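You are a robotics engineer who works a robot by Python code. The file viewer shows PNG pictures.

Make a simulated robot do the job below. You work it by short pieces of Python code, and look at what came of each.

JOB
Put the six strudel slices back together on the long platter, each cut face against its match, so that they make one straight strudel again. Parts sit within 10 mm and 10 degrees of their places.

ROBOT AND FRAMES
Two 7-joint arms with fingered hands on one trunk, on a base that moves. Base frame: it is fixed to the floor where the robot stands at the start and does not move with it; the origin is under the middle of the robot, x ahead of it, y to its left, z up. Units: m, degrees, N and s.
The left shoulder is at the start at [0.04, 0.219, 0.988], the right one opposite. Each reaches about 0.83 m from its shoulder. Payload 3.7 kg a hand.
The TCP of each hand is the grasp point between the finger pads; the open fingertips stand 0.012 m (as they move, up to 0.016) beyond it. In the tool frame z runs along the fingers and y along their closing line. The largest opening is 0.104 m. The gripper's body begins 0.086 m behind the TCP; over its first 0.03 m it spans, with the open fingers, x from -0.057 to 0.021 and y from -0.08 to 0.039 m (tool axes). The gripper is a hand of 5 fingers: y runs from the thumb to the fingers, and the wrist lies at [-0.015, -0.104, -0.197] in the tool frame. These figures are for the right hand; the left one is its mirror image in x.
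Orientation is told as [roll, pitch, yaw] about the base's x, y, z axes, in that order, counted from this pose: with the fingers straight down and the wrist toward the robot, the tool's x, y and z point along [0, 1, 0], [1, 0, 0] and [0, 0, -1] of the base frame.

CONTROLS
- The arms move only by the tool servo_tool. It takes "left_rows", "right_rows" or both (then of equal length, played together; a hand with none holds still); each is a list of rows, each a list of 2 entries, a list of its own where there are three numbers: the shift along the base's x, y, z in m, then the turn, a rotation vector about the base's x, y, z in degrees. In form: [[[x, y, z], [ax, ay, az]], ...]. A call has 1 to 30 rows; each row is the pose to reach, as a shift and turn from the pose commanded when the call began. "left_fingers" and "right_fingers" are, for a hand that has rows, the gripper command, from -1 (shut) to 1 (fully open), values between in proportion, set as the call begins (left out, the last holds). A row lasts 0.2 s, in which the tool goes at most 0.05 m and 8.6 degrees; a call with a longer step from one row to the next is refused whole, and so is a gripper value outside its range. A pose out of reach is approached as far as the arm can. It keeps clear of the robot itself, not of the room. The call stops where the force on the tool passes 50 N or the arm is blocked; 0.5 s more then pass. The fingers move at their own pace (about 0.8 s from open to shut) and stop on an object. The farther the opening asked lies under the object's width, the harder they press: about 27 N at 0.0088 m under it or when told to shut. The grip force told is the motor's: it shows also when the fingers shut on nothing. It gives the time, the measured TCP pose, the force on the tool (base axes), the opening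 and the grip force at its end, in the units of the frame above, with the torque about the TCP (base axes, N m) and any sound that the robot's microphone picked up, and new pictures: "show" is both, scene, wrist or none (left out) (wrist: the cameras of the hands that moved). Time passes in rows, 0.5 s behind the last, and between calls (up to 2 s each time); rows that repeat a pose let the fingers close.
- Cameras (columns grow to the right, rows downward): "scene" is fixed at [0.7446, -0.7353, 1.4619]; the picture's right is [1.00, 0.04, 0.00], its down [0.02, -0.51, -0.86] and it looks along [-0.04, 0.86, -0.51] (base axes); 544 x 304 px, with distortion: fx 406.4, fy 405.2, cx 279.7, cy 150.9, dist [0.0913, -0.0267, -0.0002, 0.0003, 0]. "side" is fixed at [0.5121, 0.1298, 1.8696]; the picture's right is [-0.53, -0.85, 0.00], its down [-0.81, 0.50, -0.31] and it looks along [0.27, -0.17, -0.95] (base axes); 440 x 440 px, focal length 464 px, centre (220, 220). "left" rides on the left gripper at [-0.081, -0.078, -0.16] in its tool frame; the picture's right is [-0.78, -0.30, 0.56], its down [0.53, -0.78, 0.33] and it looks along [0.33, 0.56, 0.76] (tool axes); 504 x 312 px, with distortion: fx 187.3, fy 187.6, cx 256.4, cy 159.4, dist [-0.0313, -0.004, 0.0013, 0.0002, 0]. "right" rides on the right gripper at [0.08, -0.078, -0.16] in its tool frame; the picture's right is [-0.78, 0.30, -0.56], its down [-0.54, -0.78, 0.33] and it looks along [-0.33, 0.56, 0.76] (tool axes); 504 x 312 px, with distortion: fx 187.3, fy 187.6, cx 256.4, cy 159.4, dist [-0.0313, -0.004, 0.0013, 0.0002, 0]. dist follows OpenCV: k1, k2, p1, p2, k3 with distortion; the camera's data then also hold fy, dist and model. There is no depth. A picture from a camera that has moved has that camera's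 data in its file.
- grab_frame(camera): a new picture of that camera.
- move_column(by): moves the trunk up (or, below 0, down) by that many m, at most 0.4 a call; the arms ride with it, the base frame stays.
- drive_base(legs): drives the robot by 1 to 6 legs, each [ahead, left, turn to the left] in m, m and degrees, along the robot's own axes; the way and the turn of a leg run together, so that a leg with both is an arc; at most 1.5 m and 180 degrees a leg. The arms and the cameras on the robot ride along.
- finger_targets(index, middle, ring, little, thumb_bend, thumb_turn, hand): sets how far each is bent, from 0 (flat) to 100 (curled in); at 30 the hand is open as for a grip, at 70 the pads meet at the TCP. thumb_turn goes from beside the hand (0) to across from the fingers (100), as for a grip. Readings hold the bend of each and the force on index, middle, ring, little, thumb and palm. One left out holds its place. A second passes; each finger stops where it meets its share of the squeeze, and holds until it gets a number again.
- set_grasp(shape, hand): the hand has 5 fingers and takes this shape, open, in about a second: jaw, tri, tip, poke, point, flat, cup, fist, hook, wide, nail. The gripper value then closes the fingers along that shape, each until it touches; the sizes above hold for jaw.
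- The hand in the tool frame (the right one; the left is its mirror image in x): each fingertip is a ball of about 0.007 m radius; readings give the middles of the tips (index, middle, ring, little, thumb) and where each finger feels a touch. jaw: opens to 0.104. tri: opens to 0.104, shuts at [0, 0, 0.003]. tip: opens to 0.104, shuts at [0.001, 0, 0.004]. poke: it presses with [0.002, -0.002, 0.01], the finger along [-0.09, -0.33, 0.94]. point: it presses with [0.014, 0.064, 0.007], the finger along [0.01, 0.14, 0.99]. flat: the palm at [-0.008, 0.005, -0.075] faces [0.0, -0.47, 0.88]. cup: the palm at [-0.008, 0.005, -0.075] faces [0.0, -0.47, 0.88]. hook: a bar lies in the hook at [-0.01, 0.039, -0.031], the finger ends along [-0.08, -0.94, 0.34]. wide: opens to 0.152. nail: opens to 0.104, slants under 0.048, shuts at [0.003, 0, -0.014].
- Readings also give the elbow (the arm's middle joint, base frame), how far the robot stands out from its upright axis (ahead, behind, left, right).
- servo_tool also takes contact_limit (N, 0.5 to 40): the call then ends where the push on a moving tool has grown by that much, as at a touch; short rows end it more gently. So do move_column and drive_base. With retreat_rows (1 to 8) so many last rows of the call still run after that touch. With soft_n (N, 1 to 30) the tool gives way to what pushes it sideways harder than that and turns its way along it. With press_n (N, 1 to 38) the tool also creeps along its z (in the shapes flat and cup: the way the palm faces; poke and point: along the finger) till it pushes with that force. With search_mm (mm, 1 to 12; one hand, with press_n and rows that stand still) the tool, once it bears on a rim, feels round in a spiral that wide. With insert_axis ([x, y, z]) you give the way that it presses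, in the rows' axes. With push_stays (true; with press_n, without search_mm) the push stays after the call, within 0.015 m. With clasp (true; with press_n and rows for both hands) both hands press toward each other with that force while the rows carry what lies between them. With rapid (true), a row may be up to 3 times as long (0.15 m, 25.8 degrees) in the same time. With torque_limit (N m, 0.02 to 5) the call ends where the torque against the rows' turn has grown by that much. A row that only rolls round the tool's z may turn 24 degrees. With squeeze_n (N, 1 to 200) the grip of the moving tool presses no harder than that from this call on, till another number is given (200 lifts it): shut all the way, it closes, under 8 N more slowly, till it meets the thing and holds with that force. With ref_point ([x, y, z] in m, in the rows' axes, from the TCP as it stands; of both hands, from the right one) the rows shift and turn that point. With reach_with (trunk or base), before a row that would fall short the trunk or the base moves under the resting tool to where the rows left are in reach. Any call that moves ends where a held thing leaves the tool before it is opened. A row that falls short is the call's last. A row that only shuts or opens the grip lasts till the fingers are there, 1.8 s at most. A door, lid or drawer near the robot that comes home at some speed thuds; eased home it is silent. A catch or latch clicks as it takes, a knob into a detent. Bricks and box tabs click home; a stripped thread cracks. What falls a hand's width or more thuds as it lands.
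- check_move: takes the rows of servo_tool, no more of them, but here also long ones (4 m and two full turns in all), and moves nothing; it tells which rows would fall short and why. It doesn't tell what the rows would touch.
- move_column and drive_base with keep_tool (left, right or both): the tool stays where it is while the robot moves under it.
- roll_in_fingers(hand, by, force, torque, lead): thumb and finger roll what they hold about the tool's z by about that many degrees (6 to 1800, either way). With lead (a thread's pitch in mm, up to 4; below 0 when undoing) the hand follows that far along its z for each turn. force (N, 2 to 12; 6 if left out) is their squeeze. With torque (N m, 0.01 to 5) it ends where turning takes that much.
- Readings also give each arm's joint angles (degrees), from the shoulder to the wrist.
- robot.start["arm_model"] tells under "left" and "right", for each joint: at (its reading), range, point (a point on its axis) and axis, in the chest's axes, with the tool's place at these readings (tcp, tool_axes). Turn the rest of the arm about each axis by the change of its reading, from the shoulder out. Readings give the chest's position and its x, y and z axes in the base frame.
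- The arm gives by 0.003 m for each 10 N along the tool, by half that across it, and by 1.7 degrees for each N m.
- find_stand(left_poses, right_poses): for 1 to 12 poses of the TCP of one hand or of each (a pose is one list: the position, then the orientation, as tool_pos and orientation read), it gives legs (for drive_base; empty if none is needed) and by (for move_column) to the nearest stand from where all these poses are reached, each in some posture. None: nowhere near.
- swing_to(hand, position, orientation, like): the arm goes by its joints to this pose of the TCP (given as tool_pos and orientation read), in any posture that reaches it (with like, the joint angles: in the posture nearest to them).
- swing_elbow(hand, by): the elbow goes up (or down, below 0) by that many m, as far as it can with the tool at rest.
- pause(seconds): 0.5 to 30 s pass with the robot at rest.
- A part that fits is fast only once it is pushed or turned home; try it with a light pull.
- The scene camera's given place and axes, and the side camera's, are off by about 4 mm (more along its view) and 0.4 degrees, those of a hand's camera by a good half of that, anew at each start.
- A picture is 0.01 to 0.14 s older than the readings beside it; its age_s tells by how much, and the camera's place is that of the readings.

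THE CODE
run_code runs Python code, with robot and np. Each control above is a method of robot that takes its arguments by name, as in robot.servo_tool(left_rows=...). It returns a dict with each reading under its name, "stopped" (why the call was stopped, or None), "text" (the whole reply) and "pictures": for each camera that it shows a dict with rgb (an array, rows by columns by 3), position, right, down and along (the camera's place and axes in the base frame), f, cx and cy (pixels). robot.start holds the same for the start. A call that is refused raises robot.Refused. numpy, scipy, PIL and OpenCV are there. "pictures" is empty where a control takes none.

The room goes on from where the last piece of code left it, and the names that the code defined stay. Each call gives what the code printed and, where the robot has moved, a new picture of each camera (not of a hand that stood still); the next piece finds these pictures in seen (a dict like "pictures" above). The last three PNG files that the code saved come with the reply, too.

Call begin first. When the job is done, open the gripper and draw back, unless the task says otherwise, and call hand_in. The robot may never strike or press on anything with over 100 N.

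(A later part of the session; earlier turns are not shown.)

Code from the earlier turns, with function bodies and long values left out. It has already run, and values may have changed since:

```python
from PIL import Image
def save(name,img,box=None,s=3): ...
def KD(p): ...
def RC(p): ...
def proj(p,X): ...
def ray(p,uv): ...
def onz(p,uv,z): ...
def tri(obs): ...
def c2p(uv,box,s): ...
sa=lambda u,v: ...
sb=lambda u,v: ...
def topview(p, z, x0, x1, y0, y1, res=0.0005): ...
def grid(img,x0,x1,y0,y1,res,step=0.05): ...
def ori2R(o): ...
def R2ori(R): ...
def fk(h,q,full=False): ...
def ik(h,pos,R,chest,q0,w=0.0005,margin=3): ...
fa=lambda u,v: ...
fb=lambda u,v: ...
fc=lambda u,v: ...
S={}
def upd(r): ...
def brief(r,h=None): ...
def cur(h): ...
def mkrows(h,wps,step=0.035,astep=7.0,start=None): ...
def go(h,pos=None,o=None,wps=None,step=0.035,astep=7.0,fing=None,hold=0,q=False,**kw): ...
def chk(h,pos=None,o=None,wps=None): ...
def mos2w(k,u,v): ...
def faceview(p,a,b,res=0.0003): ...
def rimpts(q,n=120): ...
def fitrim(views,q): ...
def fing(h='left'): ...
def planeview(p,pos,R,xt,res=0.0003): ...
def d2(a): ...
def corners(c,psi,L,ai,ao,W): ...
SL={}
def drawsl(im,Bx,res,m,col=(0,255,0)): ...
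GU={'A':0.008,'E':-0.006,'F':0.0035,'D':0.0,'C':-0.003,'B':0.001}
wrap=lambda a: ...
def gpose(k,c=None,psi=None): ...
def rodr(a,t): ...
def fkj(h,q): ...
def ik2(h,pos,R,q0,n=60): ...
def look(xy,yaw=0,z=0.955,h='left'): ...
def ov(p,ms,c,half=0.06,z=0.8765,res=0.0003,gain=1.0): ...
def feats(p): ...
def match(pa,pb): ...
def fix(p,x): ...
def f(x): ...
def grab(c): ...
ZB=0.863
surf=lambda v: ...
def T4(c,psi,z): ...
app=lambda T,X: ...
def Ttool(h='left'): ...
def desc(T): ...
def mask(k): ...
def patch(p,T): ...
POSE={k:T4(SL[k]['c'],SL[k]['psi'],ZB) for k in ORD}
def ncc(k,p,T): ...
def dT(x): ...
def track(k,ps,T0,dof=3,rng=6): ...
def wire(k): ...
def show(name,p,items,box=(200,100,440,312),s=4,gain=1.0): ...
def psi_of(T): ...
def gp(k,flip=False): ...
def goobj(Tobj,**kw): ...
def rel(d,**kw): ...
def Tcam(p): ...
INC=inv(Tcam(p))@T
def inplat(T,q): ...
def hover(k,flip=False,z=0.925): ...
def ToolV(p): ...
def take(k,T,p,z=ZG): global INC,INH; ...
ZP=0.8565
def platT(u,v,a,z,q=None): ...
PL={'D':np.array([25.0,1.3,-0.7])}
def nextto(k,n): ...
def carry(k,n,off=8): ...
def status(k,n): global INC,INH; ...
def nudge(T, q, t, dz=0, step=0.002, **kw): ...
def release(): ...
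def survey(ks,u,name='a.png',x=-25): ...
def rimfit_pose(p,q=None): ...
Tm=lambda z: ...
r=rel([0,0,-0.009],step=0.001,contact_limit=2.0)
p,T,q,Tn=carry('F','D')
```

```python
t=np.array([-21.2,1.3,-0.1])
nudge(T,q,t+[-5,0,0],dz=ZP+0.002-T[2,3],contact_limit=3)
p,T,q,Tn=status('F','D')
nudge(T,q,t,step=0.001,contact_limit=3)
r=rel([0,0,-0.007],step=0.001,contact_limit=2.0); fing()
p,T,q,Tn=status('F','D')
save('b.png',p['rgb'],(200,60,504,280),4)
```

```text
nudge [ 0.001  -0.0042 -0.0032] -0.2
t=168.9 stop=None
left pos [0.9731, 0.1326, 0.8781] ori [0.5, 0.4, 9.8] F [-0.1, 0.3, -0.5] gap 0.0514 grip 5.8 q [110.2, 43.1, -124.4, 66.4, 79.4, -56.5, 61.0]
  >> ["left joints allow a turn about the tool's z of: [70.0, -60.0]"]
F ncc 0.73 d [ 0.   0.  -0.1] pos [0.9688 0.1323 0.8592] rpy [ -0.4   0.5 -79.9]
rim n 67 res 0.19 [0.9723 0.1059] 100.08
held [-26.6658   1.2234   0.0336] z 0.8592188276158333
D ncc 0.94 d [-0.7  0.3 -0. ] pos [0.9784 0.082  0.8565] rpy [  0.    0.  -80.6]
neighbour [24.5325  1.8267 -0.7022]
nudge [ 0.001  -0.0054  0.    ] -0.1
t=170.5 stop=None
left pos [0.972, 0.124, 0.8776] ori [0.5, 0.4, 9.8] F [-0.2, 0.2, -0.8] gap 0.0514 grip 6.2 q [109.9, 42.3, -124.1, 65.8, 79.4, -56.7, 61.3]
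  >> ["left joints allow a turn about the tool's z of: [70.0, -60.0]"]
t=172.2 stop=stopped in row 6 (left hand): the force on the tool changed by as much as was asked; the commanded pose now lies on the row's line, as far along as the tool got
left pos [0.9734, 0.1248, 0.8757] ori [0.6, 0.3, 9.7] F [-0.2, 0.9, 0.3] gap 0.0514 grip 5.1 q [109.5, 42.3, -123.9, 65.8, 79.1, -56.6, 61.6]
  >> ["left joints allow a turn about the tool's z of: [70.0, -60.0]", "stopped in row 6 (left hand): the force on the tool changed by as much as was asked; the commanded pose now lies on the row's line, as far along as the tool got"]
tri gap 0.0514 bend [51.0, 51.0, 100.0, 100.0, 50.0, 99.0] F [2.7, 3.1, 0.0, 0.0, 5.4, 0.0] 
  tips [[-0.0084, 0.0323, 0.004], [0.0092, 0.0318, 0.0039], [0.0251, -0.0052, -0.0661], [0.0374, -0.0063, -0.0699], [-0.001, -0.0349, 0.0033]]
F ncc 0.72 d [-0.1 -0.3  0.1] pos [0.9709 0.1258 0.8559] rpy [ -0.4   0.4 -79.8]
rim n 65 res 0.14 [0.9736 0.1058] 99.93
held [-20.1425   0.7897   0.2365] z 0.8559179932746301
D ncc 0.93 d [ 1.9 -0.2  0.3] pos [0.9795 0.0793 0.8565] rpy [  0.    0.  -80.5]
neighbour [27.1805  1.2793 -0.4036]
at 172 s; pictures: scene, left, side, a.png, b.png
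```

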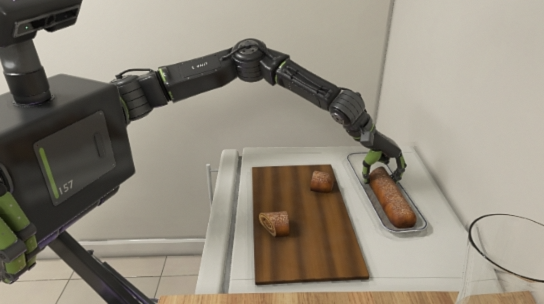

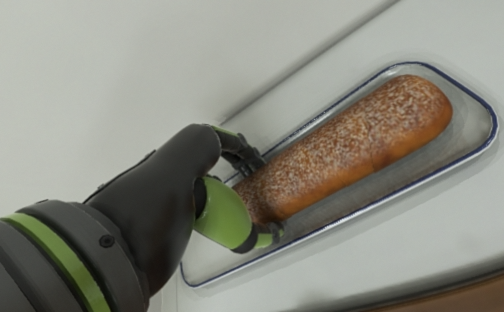

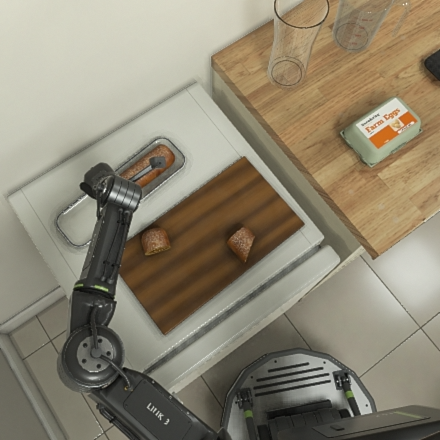

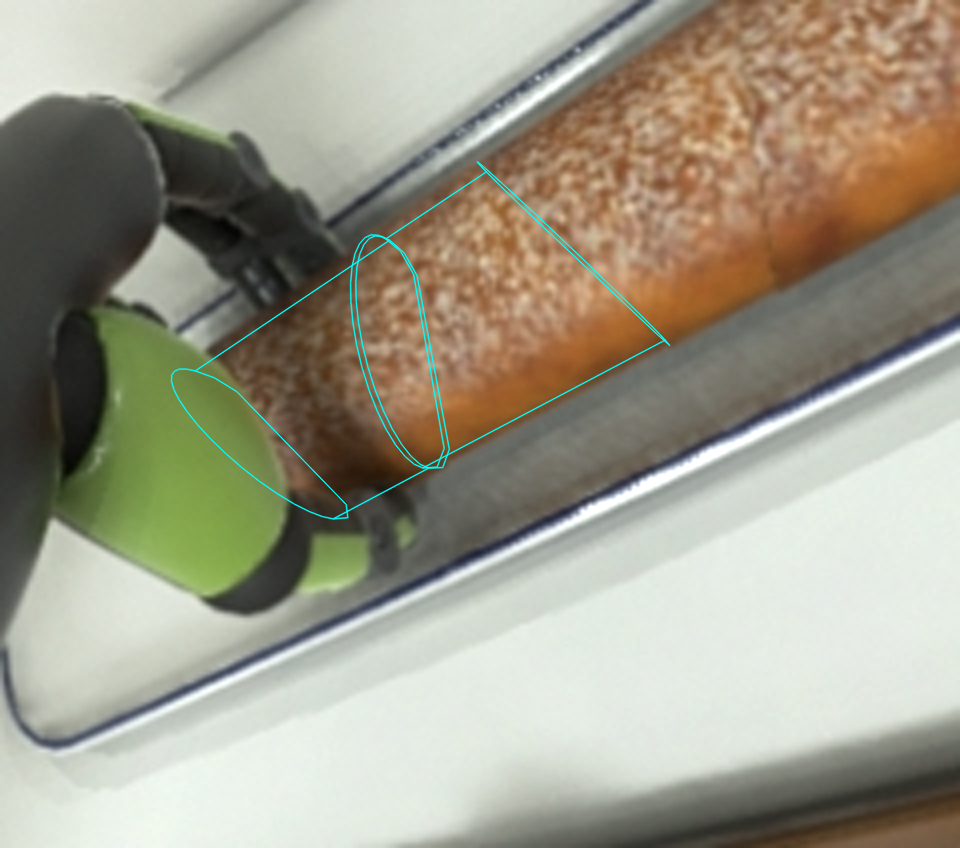

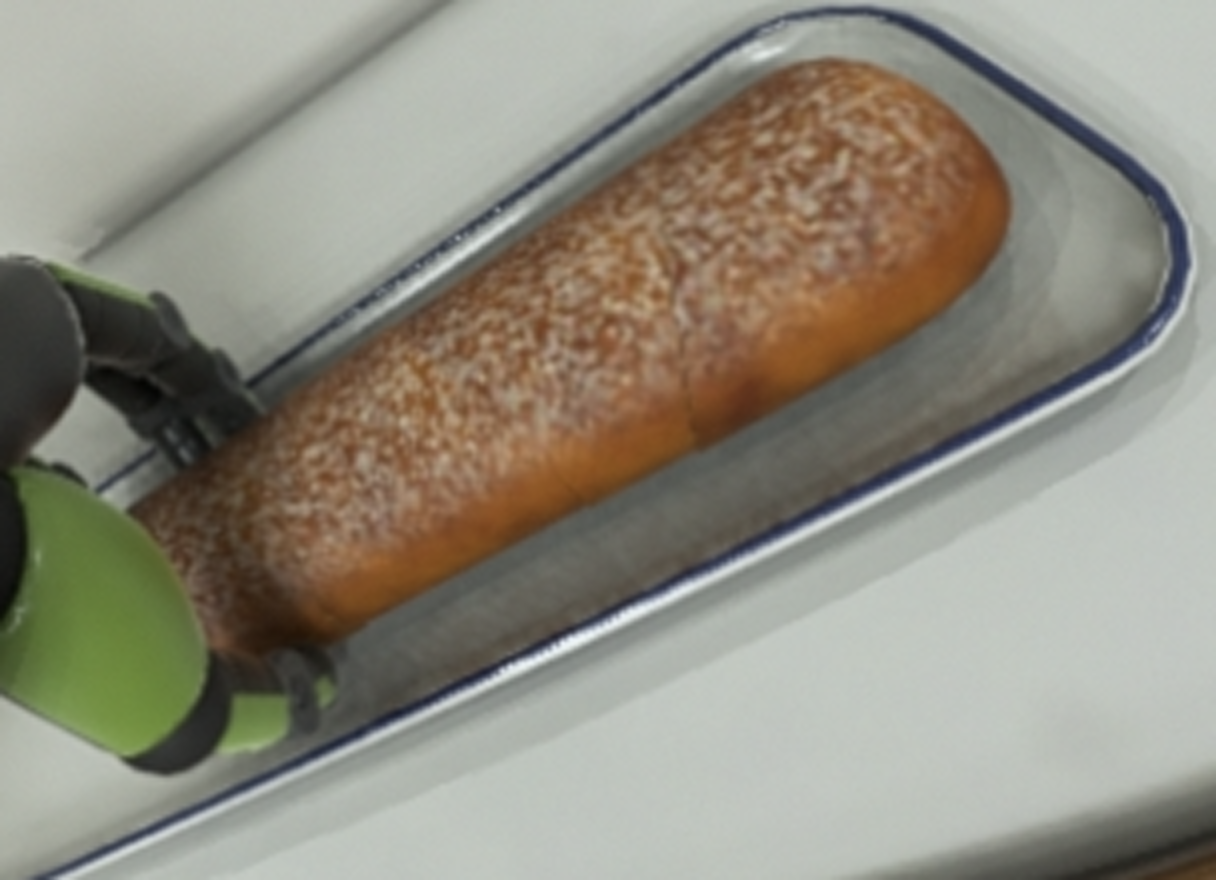

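```python
if release():
    PL['F']=inplat(T,q); p=survey('FDCB',45,name='b.png',x=-35)
    T=hover('E')
```

```text
>> ["left joints allow a turn about the tool's z of: [70.0, -60.0]"]
tri gap 0.0644 bend [45.0, 45.0, 95.0, 97.0, 45.0, 99.0] F [0.0, 0.0, 0.1, 0.0, 0.1, 0.1] 
  tips [[-0.0084, 0.0389, 0.0048], [0.0085, 0.0395, 0.0042], [0.0251, -0.0069, -0.0562], [0.0363, -0.0088, -0.0634], [0.0002, -0.0414, 0.0035]]
t=174.9 stop=None
left pos [0.973, 0.1243, 0.8903] ori [0.4, 0.4, 9.6] F [-0.2, 0.3, 0.7] gap 0.0644 grip 0.0 q [110.6, 42.3, -123.1, 65.5, 79.8, -58.1, 60.3]
  >> ["left joints allow a turn about the tool's z of: [70.0, -60.0]"]
  >> ["left joints allow a turn about the tool's z of: [70.0, -50.0]"]
t=177.2 stop=None
left pos [1.0107, 0.1527, 0.945] ori [0.0, 0.0, 9.6] F [0.2, -0.7, -0.7] gap 0.0644 grip 0.0 q [109.9, 39.0, -117.6, 48.6, 86.5, -60.8, 44.0]
  >> ["left joints allow a turn about the tool's z of: [50.0, -40.0]"]
rim n 60 res 0.16 [0.9735 0.1069] 100.05
F ncc 0.88 d [ 1.  -0.4  0.1] pos [0.9705 0.1257 0.8565] rpy [  0.    0.  -79.6]
   in platter [-19.1149   0.3619   0.3171]
D ncc 0.96 d [ 2.3 -0.4  0.3] pos [0.9794 0.0799 0.8565] rpy [  0.    0.  -80.3]
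   in platter [27.5739  1.1338 -0.3756]
C ncc 0.94 d [ 0.4  0.1 -0.3] pos [0.9867 0.0355 0.8565] rpy [  0.    0.  -79.8]
   in platter [72.5614  0.5704  0.198 ]
B ncc 0.91 d [0.  0.  0.1] pos [ 0.9953 -0.0134  0.8565] rpy [  0.    0.  -79.1]
   in platter [122.1848   0.4984   0.8258]
F D gap -1.3 side 0.5 angle -0.7
D C gap -1.9 side -0.3 angle 0.6
C B gap -1.8 side -0.2 angle 0.6
  >> ["left joints allow a turn about the tool's z of: [140.0, -200.0]"]
t=182.1 stop=None
left pos [0.7225, -0.0607, 0.9228] ori [0.1, 0.0, -81.2] F [0.1, -0.4, -0.4] gap 0.073 grip 0.0 q [109.8, 49.0, -104.6, 102.3, 108.7, -51.2, -10.2]
  >> ["left joints allow a turn about the tool's z of: [150.0, -200.0]"]
E ncc 0.93 d [-0.4  0.1 -0.2] pos [ 0.717  -0.0623  0.863 ] rpy [   0.     0.  -171.3]
slice grasp point in tool frame [0.0002 0.0008 0.0598] rel yaw -0.06457159804097046
at 182 s; pictures: scene, left, side, b.png, a.png
```

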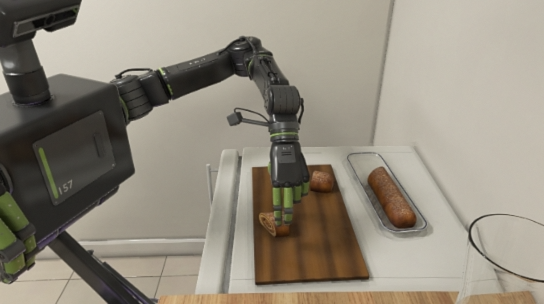

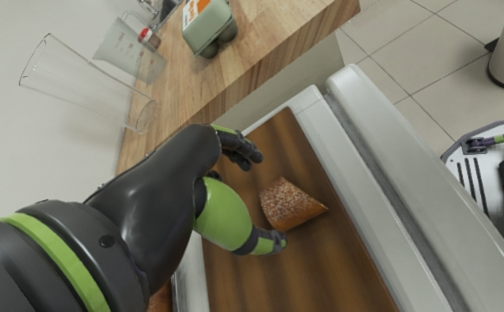

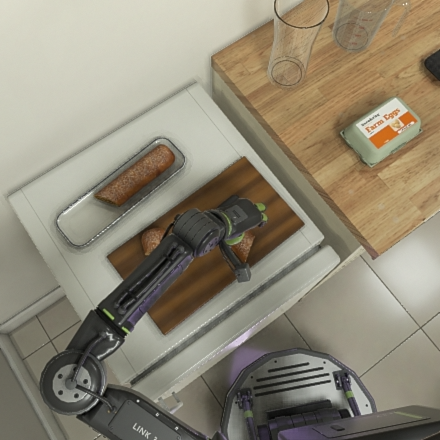

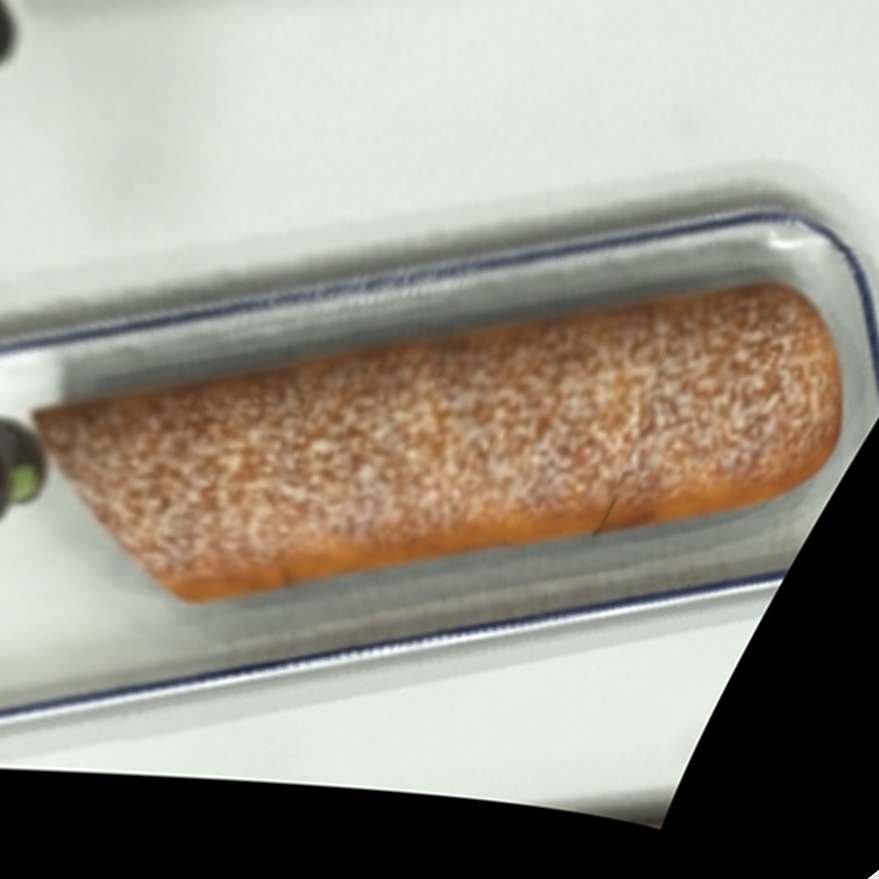

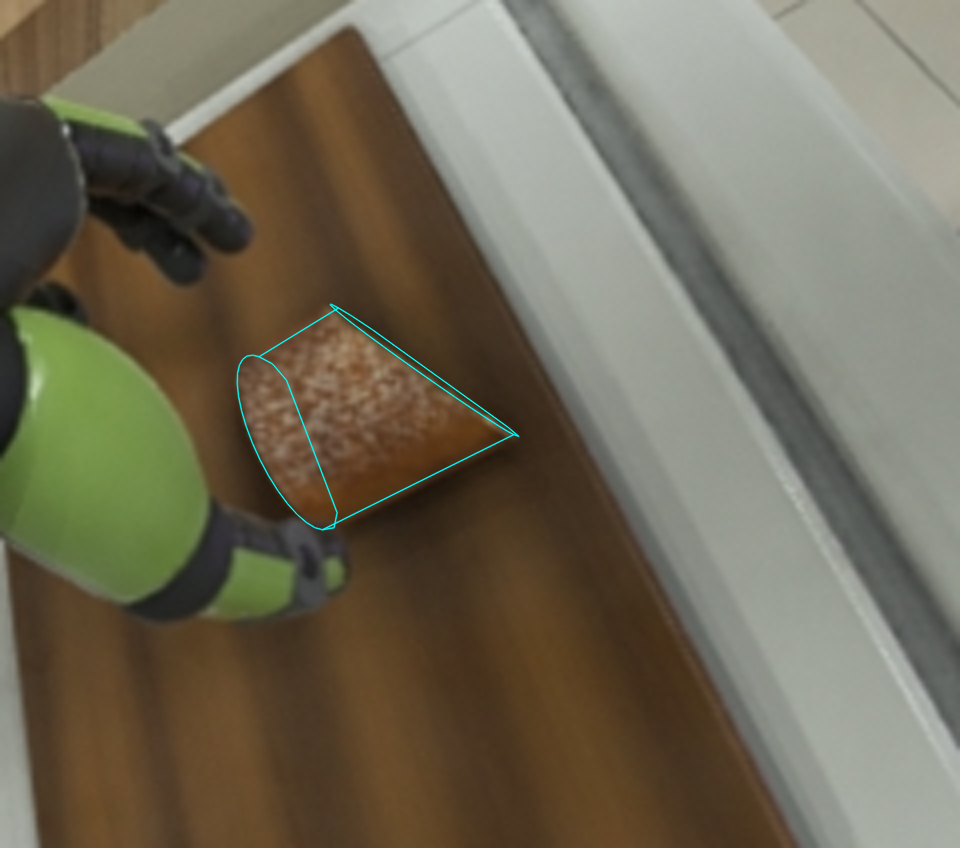

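```python
GU['E']=-0.008
p=grab('left'); T=take('E',T,p)
Image.open('a.png').save('b.png')
assert T is not None and S['left_finger_gap']>0.046
p,T,q,Tn=carry('E','F')
```

```text
move [ 0.0011  0.001  -0.0411]
t=184.2 stop=None
left pos [0.7237, -0.0594, 0.8815] ori [0.1, 0.1, -81.2] F [-1.0, -0.1, 0.3] gap 0.073 grip 0.0 q [106.1, 49.4, -107.3, 103.4, 105.2, -46.2, -10.3]
  >> ["left joints allow a turn about the tool's z of: [160.0, -190.0]"]
t=186.2 stop=None
left pos [0.7238, -0.0593, 0.8816] ori [0.1, 0.1, -81.2] F [0.2, -0.3, -0.2] gap 0.0518 grip 6.5 q [106.1, 49.3, -107.3, 103.4, 105.2, -46.2, -10.3]
  >> ["left joints allow a turn about the tool's z of: [160.0, -190.0]"]
tri gap 0.0518 bend [50.0, 50.0, 100.0, 100.0, 50.0, 100.0] F [2.8, 2.9, 0.0, 0.0, 5.8, 0.0] 
  tips [[-0.0083, 0.0329, 0.0042], [0.0085, 0.0337, 0.0034], [0.0253, -0.0072, -0.0631], [0.0359, -0.0075, -0.0674], [-0.0003, -0.0337, 0.0028]]
[[-0.0094, 0.0277, 0.0041], [0.0093, 0.0278, 0.0041], None, None, [0.0002, -0.0287, 0.0043]]
E ncc 0.90 d [ 2.7 -1.4  0.1] pos [ 0.7141 -0.0613  0.863 ] rpy [   0.     0.  -171.1]
in hand pos [-0.0085 -0.0001  0.0181] rpy [-179.8    0.1  179.8]
t=187.3 stop=None
left pos [0.7234, -0.0604, 0.9015] ori [0.1, 0.1, -81.2] F [-0.4, -0.3, -0.7] gap 0.0514 grip 5.6 q [107.6, 49.3, -105.7, 103.0, 106.7, -48.8, -10.3]
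  >> ["left joints allow a turn about the tool's z of: [150.0, -190.0]"]
tri gap 0.0514 bend [50.0, 50.0, 100.0, 100.0, 50.0, 100.0] F [2.9, 3.0, 0.0, 0.0, 5.7, 0.1] 
  tips [[-0.0091, 0.0327, 0.0037], [0.0079, 0.0331, 0.0043], [0.0251, -0.0046, -0.0646], [0.037, -0.0048, -0.071], [-0.0003, -0.0337, 0.0028]]
E ncc 0.89 d [ 0.4 -0.2 -0.4] pos [ 0.716  -0.0615  0.8836] rpy [   0.     0.  -171.5]
in hand pos [-0.0089 -0.0002  0.0181] rpy [-179.8    0.  -179.7]
target [-67.4421   0.2533   0.1586]
  >> ["left joints allow a turn about the tool's z of: [140.0, -200.0]"]
t=192.5 stop=None
left pos [0.9596, 0.1911, 0.9517] ori [-0.1, 0.1, 10.4] F [-0.3, 0.5, -0.8] gap 0.051 grip 5.7 q [117.8, 52.2, -119.7, 70.0, 79.4, -64.5, 52.5]
  >> ["left joints allow a turn about the tool's z of: [70.0, -70.0]"]
  >> ["left joints allow a turn about the tool's z of: [70.0, -70.0]"]
t=195.6 stop=None
left pos [0.9591, 0.1907, 0.8805] ori [0.1, 0.2, 10.9] F [-0.7, -0.9, -1.0] gap 0.0511 grip 6.2 q [110.1, 53.4, -120.1, 72.6, 73.9, -58.1, 59.3]
  >> ["left joints allow a turn about the tool's z of: [80.0, -70.0]"]
tri gap 0.0511 bend [50.0, 50.0, 100.0, 100.0, 50.0, 100.0] F [2.6, 3.1, 0.0, 0.0, 5.6, 0.1] 
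  tips [[-0.0086, 0.0317, 0.0043], [0.0079, 0.0331, 0.0043], [0.0258, -0.0037, -0.0647], [0.037, -0.0048, -0.071], [0.0001, -0.0353, 0.0033]]
E ncc 0.84 d [ 0.5 -0.7 -0.3] pos [0.9602 0.1802 0.8607] rpy [ -0.    0.  -79.6]
rim n 51 res 0.18 [0.9742 0.1082] 99.96
held [-73.2708  -1.3579   0.4256] z 0.860710943018956
F ncc 0.95 d [-0.   0.1  0.1] pos [0.9714 0.1272 0.8565] rpy [  0.    0.  -79.6]
neighbour [-19.1195   0.4929   0.3966]
at 196 s; pictures: scene, left, side, b.png, a.png
```

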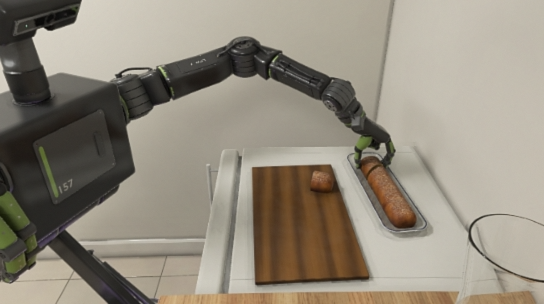

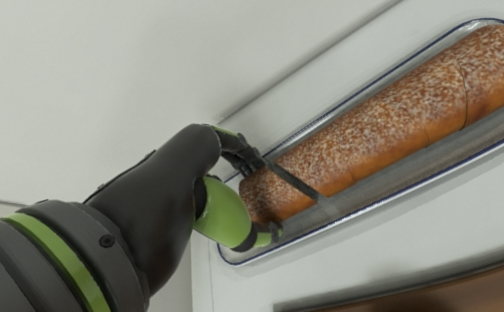

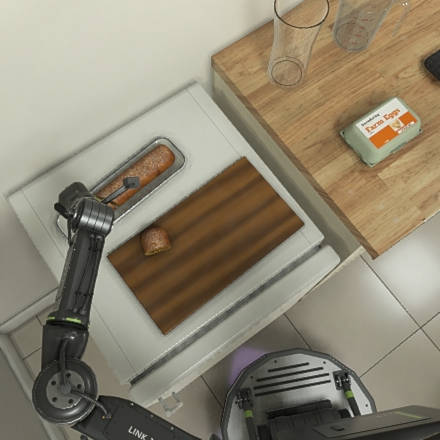

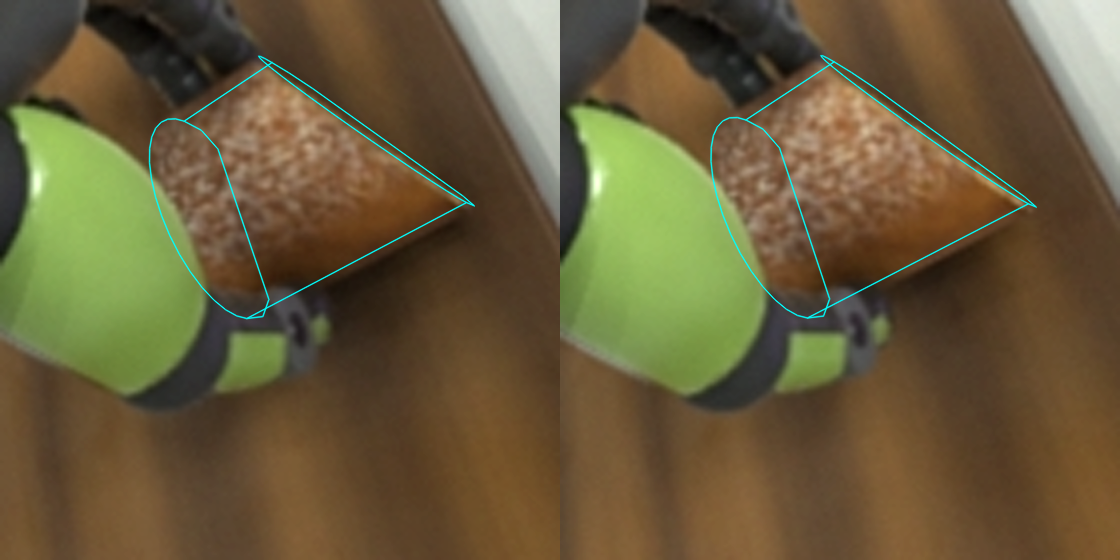

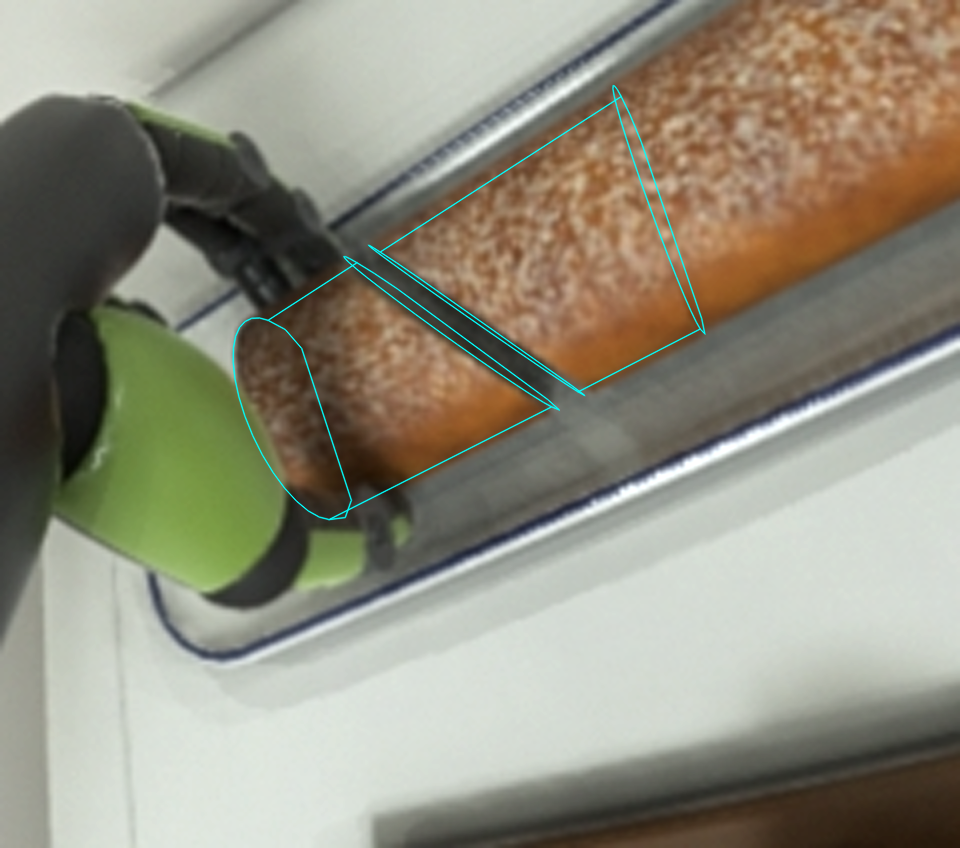

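```python
def tgt(k,n,Tn,q,ex=0.9):
    a=inplat(Tn,q); return np.array([a[0]-(SL[k]['L']+SL[n]['L'])*500+ex,a[1],a[2]*0.5])
t=tgt('E','F',Tn,q)
nudge(T,q,t+[-3.5,0,0],dz=ZP+0.002-T[2,3],contact_limit=3)
p,T,q,Tn=status('E','F'); t=tgt('E','F',Tn,q)
nudge(T,q,t,step=0.001,contact_limit=3)
r=rel([0,0,-0.007],step=0.001,contact_limit=2.0); fing()
p,T,q,Tn=status('E','F')
save('b.png',p['rgb'],(200,60,504,280),4)
```

```text
nudge [ 0.0024 -0.0029 -0.0022] -0.2
t=196.9 stop=None
left pos [0.9614, 0.1871, 0.8786] ori [0.4, 0.1, 10.5] F [0.3, -0.1, -0.2] gap 0.0511 grip 5.8 q [111.3, 52.0, -122.8, 71.6, 75.7, -56.9, 58.8]
  >> ["left joints allow a turn about the tool's z of: [80.0, -70.0]"]
E ncc 0.84 d [-0.3  0.3  0.8] pos [0.9626 0.1772 0.8599] rpy [ -0.1   0.4 -79.3]
rim n 53 res 0.26 [0.9745 0.1086] 100.09
held [-69.5966   0.3462   0.6059] z 0.8599169807917847
F ncc 0.93 d [ 0.9  0.3 -0. ] pos [0.972  0.1267 0.8565] rpy [  0.    0.  -79.6]
neighbour [-18.2025   0.7042   0.2842]
nudge [ 0.001  -0.0038  0.    ] -0.5
t=198.1 stop=None
left pos [0.9621, 0.1824, 0.8778] ori [0.5, 0.2, 10.1] F [-0.2, 0.4, -0.4] gap 0.0511 grip 6.2 q [110.9, 51.6, -122.5, 71.2, 76.0, -56.7, 58.4]
  >> ["left joints allow a turn about the tool's z of: [70.0, -70.0]"]
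t=199.6 stop=stopped in row 5 (left hand): the force on the tool changed by as much as was asked; the commanded pose now lies on the row's line, as far along as the tool got
left pos [0.9618, 0.1823, 0.8773] ori [0.5, 0.2, 10.0] F [0.6, -0.3, 0.9] gap 0.0511 grip 6.0 q [110.8, 51.6, -122.4, 71.3, 75.8, -56.7, 58.5]
  >> ["left joints allow a turn about the tool's z of: [70.0, -70.0]", "stopped in row 5 (left hand): the force on the tool changed by as much as was asked; the commanded pose now lies on the row's line, as far along as the tool got"]
tri gap 0.0511 bend [50.0, 50.0, 100.0, 100.0, 50.0, 100.0] F [2.9, 3.5, 0.0, 0.1, 6.4, 0.0] 
  tips [[-0.0089, 0.0323, 0.0037], [0.0082, 0.0321, 0.0041], [0.0258, -0.0037, -0.0647], [0.037, -0.0048, -0.071], [0.0001, -0.0353, 0.0033]]
E ncc 0.82 d [-0.5 -0.  -0.9] pos [0.9625 0.175  0.8577] rpy [ -0.1   0.3 -80.7]
rim n 53 res 0.15 [0.9735 0.1086] 99.86
held [-67.3399   0.5735  -0.5417] z 0.8576680665003273
F ncc 0.94 d [0.1 0.2 0.1] pos [0.9707 0.1274 0.8565] rpy [  0.    0.  -79.7]
neighbour [-19.0301   0.5404   0.4341]
at 200 s; pictures: scene, left, side, a.png, b.png
```

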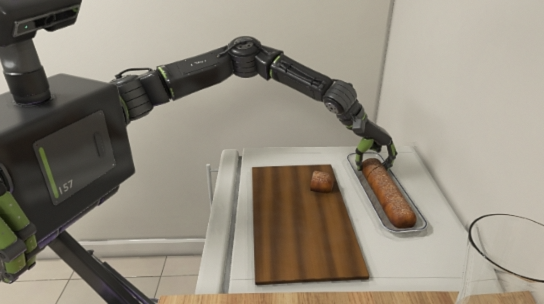

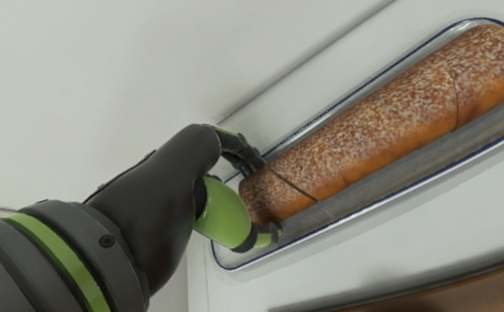

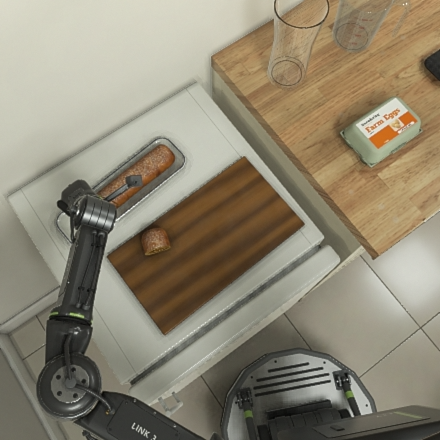

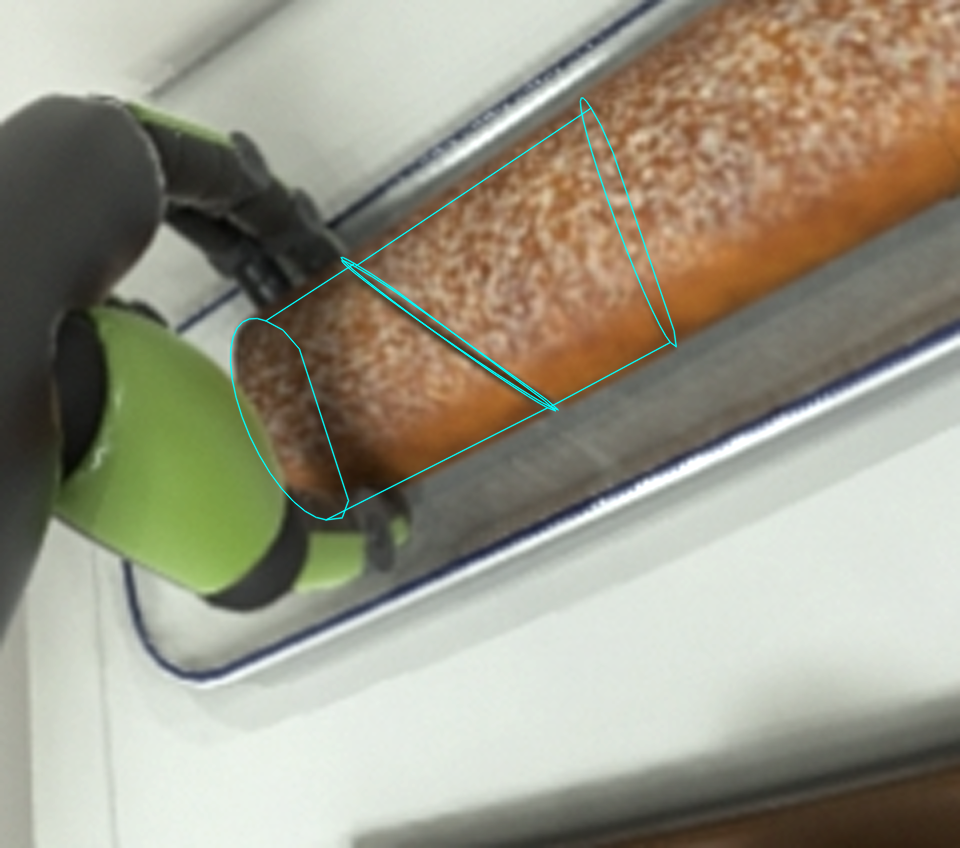

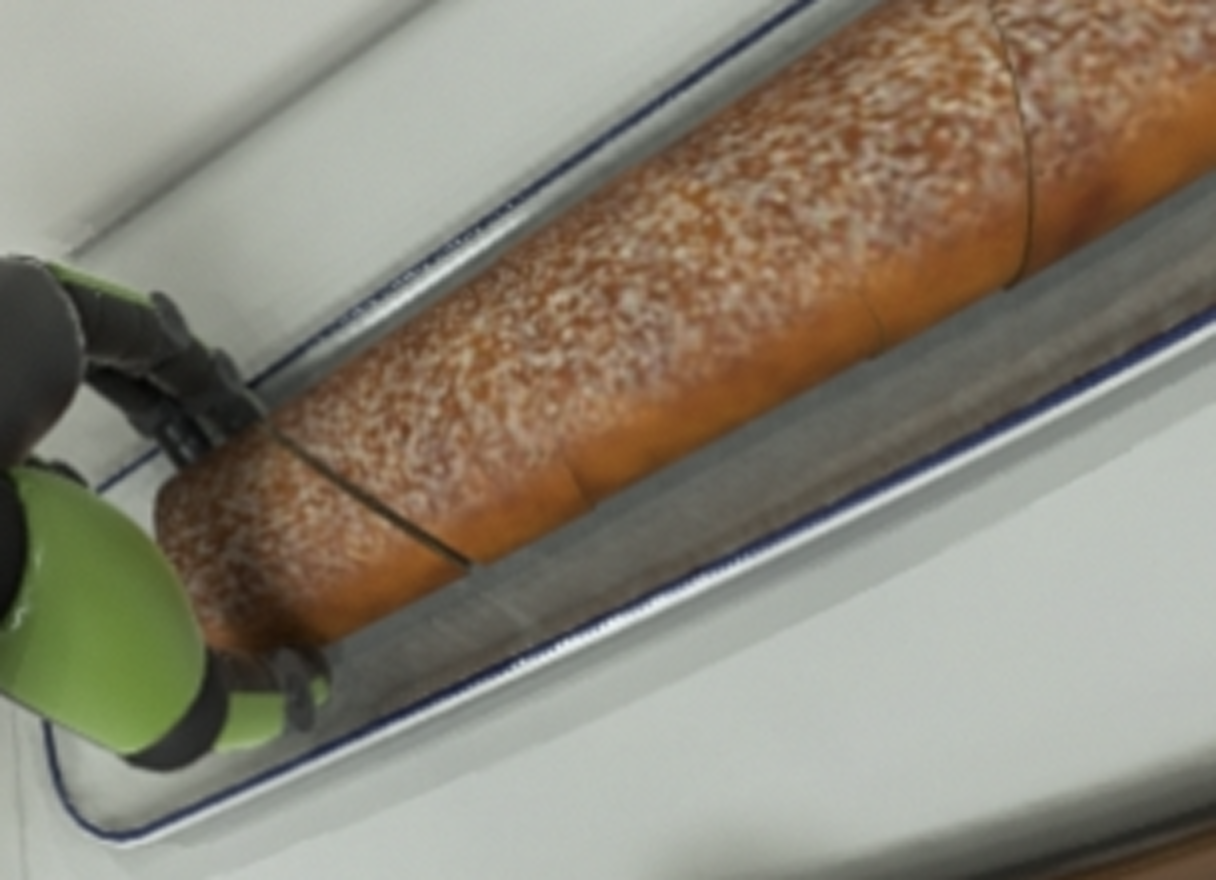

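```python
if release():
    PL['E']=inplat(T,q); p=survey('EFD',-45,name='b.png',x=-35)
    T=hover('A')
```

```text
>> ["left joints allow a turn about the tool's z of: [70.0, -70.0]"]
tri gap 0.0648 bend [45.0, 45.0, 95.0, 96.0, 45.0, 100.0] F [0.1, 0.0, 0.0, 0.1, 0.0, 0.0] 
  tips [[-0.0091, 0.039, 0.0042], [0.0079, 0.0395, 0.0041], [0.0248, -0.0072, -0.0549], [0.0362, -0.0085, -0.0619], [-0.0003, -0.0403, 0.0032]]
t=202.5 stop=None
left pos [0.9629, 0.1832, 0.8898] ori [0.5, 0.2, 10.0] F [-0.5, -1.1, -0.1] gap 0.0648 grip 0.2 q [111.9, 51.6, -121.6, 70.9, 76.6, -58.3, 57.2]
  >> ["left joints allow a turn about the tool's z of: [70.0, -70.0]"]
  >> ["left joints allow a turn about the tool's z of: [70.0, -70.0]"]
t=204.6 stop=None
left pos [0.995, 0.24, 0.945] ori [0.0, -0.2, 10.0] F [-0.8, 0.7, 0.7] gap 0.0648 grip 0.0 q [113.1, 51.5, -117.0, 55.7, 84.4, -60.5, 38.7]
  >> ["left joints allow a turn about the tool's z of: [50.0, -50.0]"]
rim n 46 res 0.16 [0.9733 0.1071] 99.91
E ncc 0.95 d [-0.7  0.4  0.1] pos [0.9626 0.1743 0.8565] rpy [  0.    0.  -80.5]
   in platter [-68.0544   0.9608  -0.4087]
F ncc 0.97 d [-0.6 -0.   0.2] pos [0.9703 0.1266 0.8565] rpy [  0.    0.  -79.6]
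   in platter [-19.7328   0.3524   0.506 ]
D ncc 0.96 d [-0.9  0.1  0.2] pos [0.9792 0.081  0.8565] rpy [  0.    0.  -80.3]
   in platter [26.664   1.2717 -0.2009]
E F gap -0.0 side -0.3 angle 0.9
F D gap -1.6 side 0.5 angle -0.7
  >> ["left joints allow a turn about the tool's z of: [50.0, -230.0]"]
t=209.2 stop=None
left pos [0.8146, 0.1048, 0.9243] ori [-0.3, -0.1, -103.2] F [0.1, -0.3, -0.1] gap 0.0735 grip 0.1 q [101.1, 57.4, -96.2, 71.4, 129.1, -80.8, -68.7]
  >> ["left joints allow a turn about the tool's z of: [60.0, -240.0]"]
A ncc 0.85 d [-0.6  0.5 -0. ] pos [0.8241 0.1014 0.863 ] rpy [  0.    0.  166.6]
slice grasp point in tool frame [0.0024 0.001  0.0613] rel yaw -0.19028922492714173
at 209 s; pictures: scene, left, side, b.png, a.png
```

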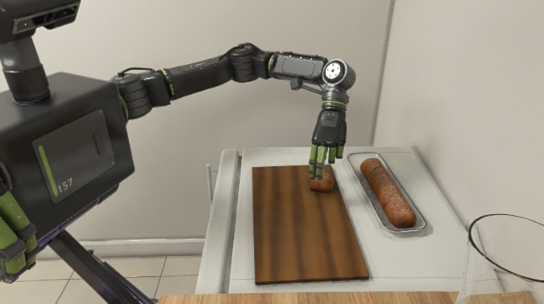

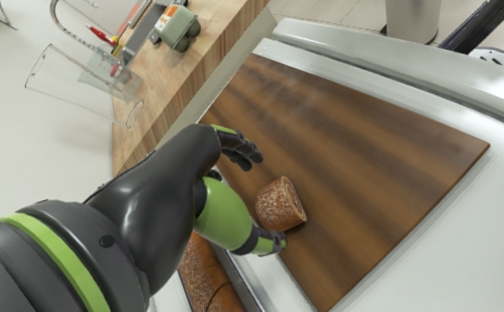

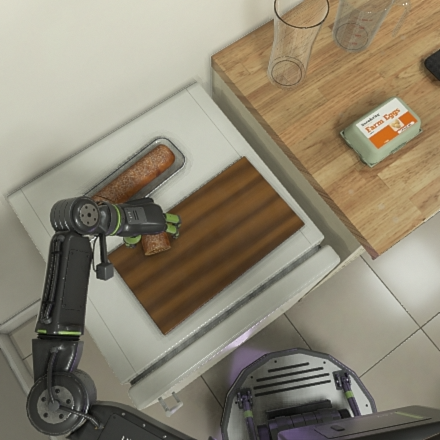

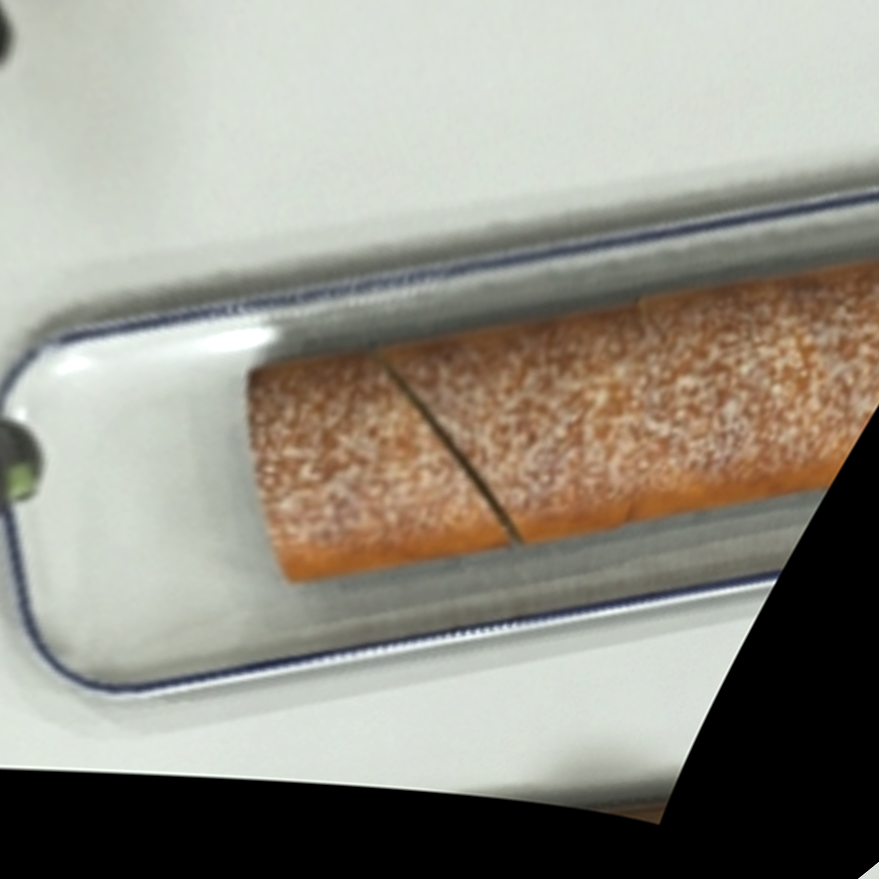

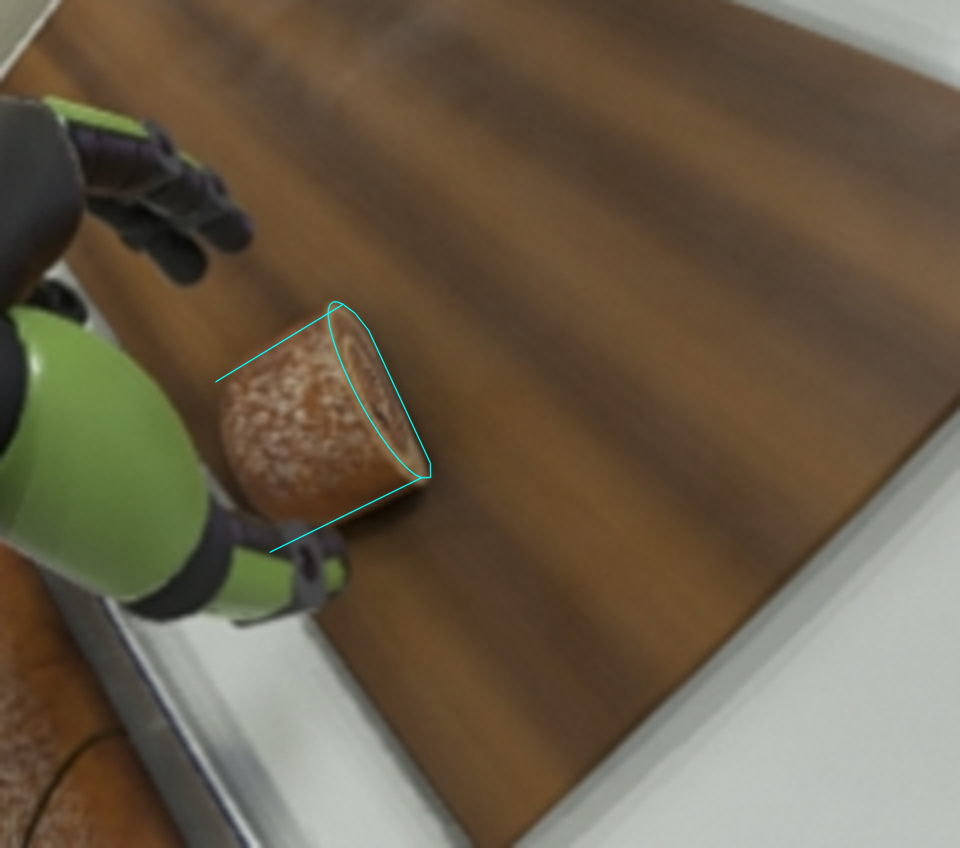

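```python
GU['A']=0.006
p=grab('left'); T=take('A',T,p)
Image.open('a.png').save('b.png')
assert T is not None and S['left_finger_gap']>0.046
p,T,q,Tn=carry('A','E',off=6)
```

```text
move [ 0.0031 -0.0011 -0.0424]
t=211.3 stop=None
left pos [0.8174, 0.1047, 0.8817] ori [-0.2, -0.2, -103.1] F [0.8, -0.1, -0.3] gap 0.0735 grip 0.1 q [95.9, 57.7, -95.8, 71.7, 128.2, -76.8, -71.4]
  >> ["left joints allow a turn about the tool's z of: [100.0, -240.0]"]
t=213.7 stop=None
left pos [0.8173, 0.1046, 0.8817] ori [-0.2, -0.2, -103.1] F [0.7, 0.5, -0.1] gap 0.0514 grip 6.0 q [95.9, 57.7, -95.8, 71.7, 128.2, -76.8, -71.4]
  >> ["left joints allow a turn about the tool's z of: [100.0, -240.0]"]
tri gap 0.0514 bend [51.0, 51.0, 100.0, 100.0, 50.0, 100.0] F [2.9, 2.8, 0.0, 0.0, 6.0, 0.1] 
  tips [[-0.0092, 0.0317, 0.0048], [0.0085, 0.0322, 0.0043], [0.0245, -0.0051, -0.0647], [0.0363, -0.007, -0.0706], [0.0003, -0.0351, 0.0034]]
[[-0.0095, 0.0265, 0.0047], [0.0078, 0.0269, 0.0043], None, None, [0.0001, -0.0284, 0.0039]]
A ncc 0.75 d [-0.2 -1.2 -0.6] pos [0.8246 0.1025 0.863 ] rpy [  0.   0. 166.]
in hand pos [ 0.0063 -0.0006  0.0191] rpy [ 180.    -0.3 -179.2]
t=214.6 stop=None
left pos [0.8182, 0.1037, 0.9014] ori [-0.2, -0.2, -103.1] F [0.1, -0.2, -0.5] gap 0.051 grip 6.3 q [99.7, 57.2, -98.0, 71.1, 129.6, -78.2, -70.6]
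  >> ["left joints allow a turn about the tool's z of: [90.0, -240.0]"]
tri gap 0.051 bend [51.0, 51.0, 100.0, 100.0, 50.0, 100.0] F [2.9, 2.8, 0.0, 0.0, 5.9, 0.0] 
  tips [[-0.0092, 0.0317, 0.0048], [0.0085, 0.0322, 0.0043], [0.0246, -0.0036, -0.0651], [0.0366, -0.0064, -0.0706], [0.0003, -0.0351, 0.0034]]
A ncc 0.69 d [-0.5  0.  -0.2] pos [0.8258 0.1006 0.8825] rpy [  0.    0.1 165.9]
in hand pos [ 0.0068 -0.0006  0.0191] rpy [ 180.    -0.3 -179. ]
target [-117.5477    0.6726   -0.2043]
  >> ["left joints allow a turn about the tool's z of: [50.0, -230.0]"]
t=219.8 stop=None
left pos [0.9546, 0.2247, 0.9543] ori [-0.3, 0.0, 10.7] F [0.7, -0.9, -1.0] gap 0.051 grip 5.9 q [118.1, 56.8, -117.5, 71.1, 78.3, -65.3, 49.1]
  >> ["left joints allow a turn about the tool's z of: [70.0, -70.0]"]
  >> ["left joints allow a turn about the tool's z of: [80.0, -80.0]"]
t=223.0 stop=None
left pos [0.9561, 0.2227, 0.8802] ori [-0.2, -0.1, 11.1] F [-0.2, 0.4, -1.0] gap 0.051 grip 6.4 q [112.1, 57.7, -121.0, 73.8, 74.5, -57.4, 55.8]
  >> ["left joints allow a turn about the tool's z of: [80.0, -80.0]"]
tri gap 0.051 bend [51.0, 51.0, 100.0, 100.0, 50.0, 100.0] F [2.9, 2.7, 0.0, 0.0, 5.7, 0.1] 
  tips [[-0.0092, 0.0317, 0.0048], [0.0085, 0.0322, 0.0043], [0.0246, -0.0036, -0.0651], [0.0366, -0.0064, -0.0706], [0.0003, -0.0351, 0.0034]]
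A ncc 0.66 d [-0.1 -0.2  0.8] pos [0.9533 0.2288 0.8601] rpy [ -0.1   0.1 -79.2]
rim n 48 res 0.23 [0.9736 0.106 ] 99.67
held [-124.4281    0.6472    1.1115] z 0.860147588951465
E ncc 0.95 d [-0.5  0.1  0.1] pos [0.9631 0.1738 0.8565] rpy [  0.    0.  -80.6]
neighbour [-68.5476   1.0932  -0.2608]
at 223 s; pictures: scene, left, side, b.png, a.png
```

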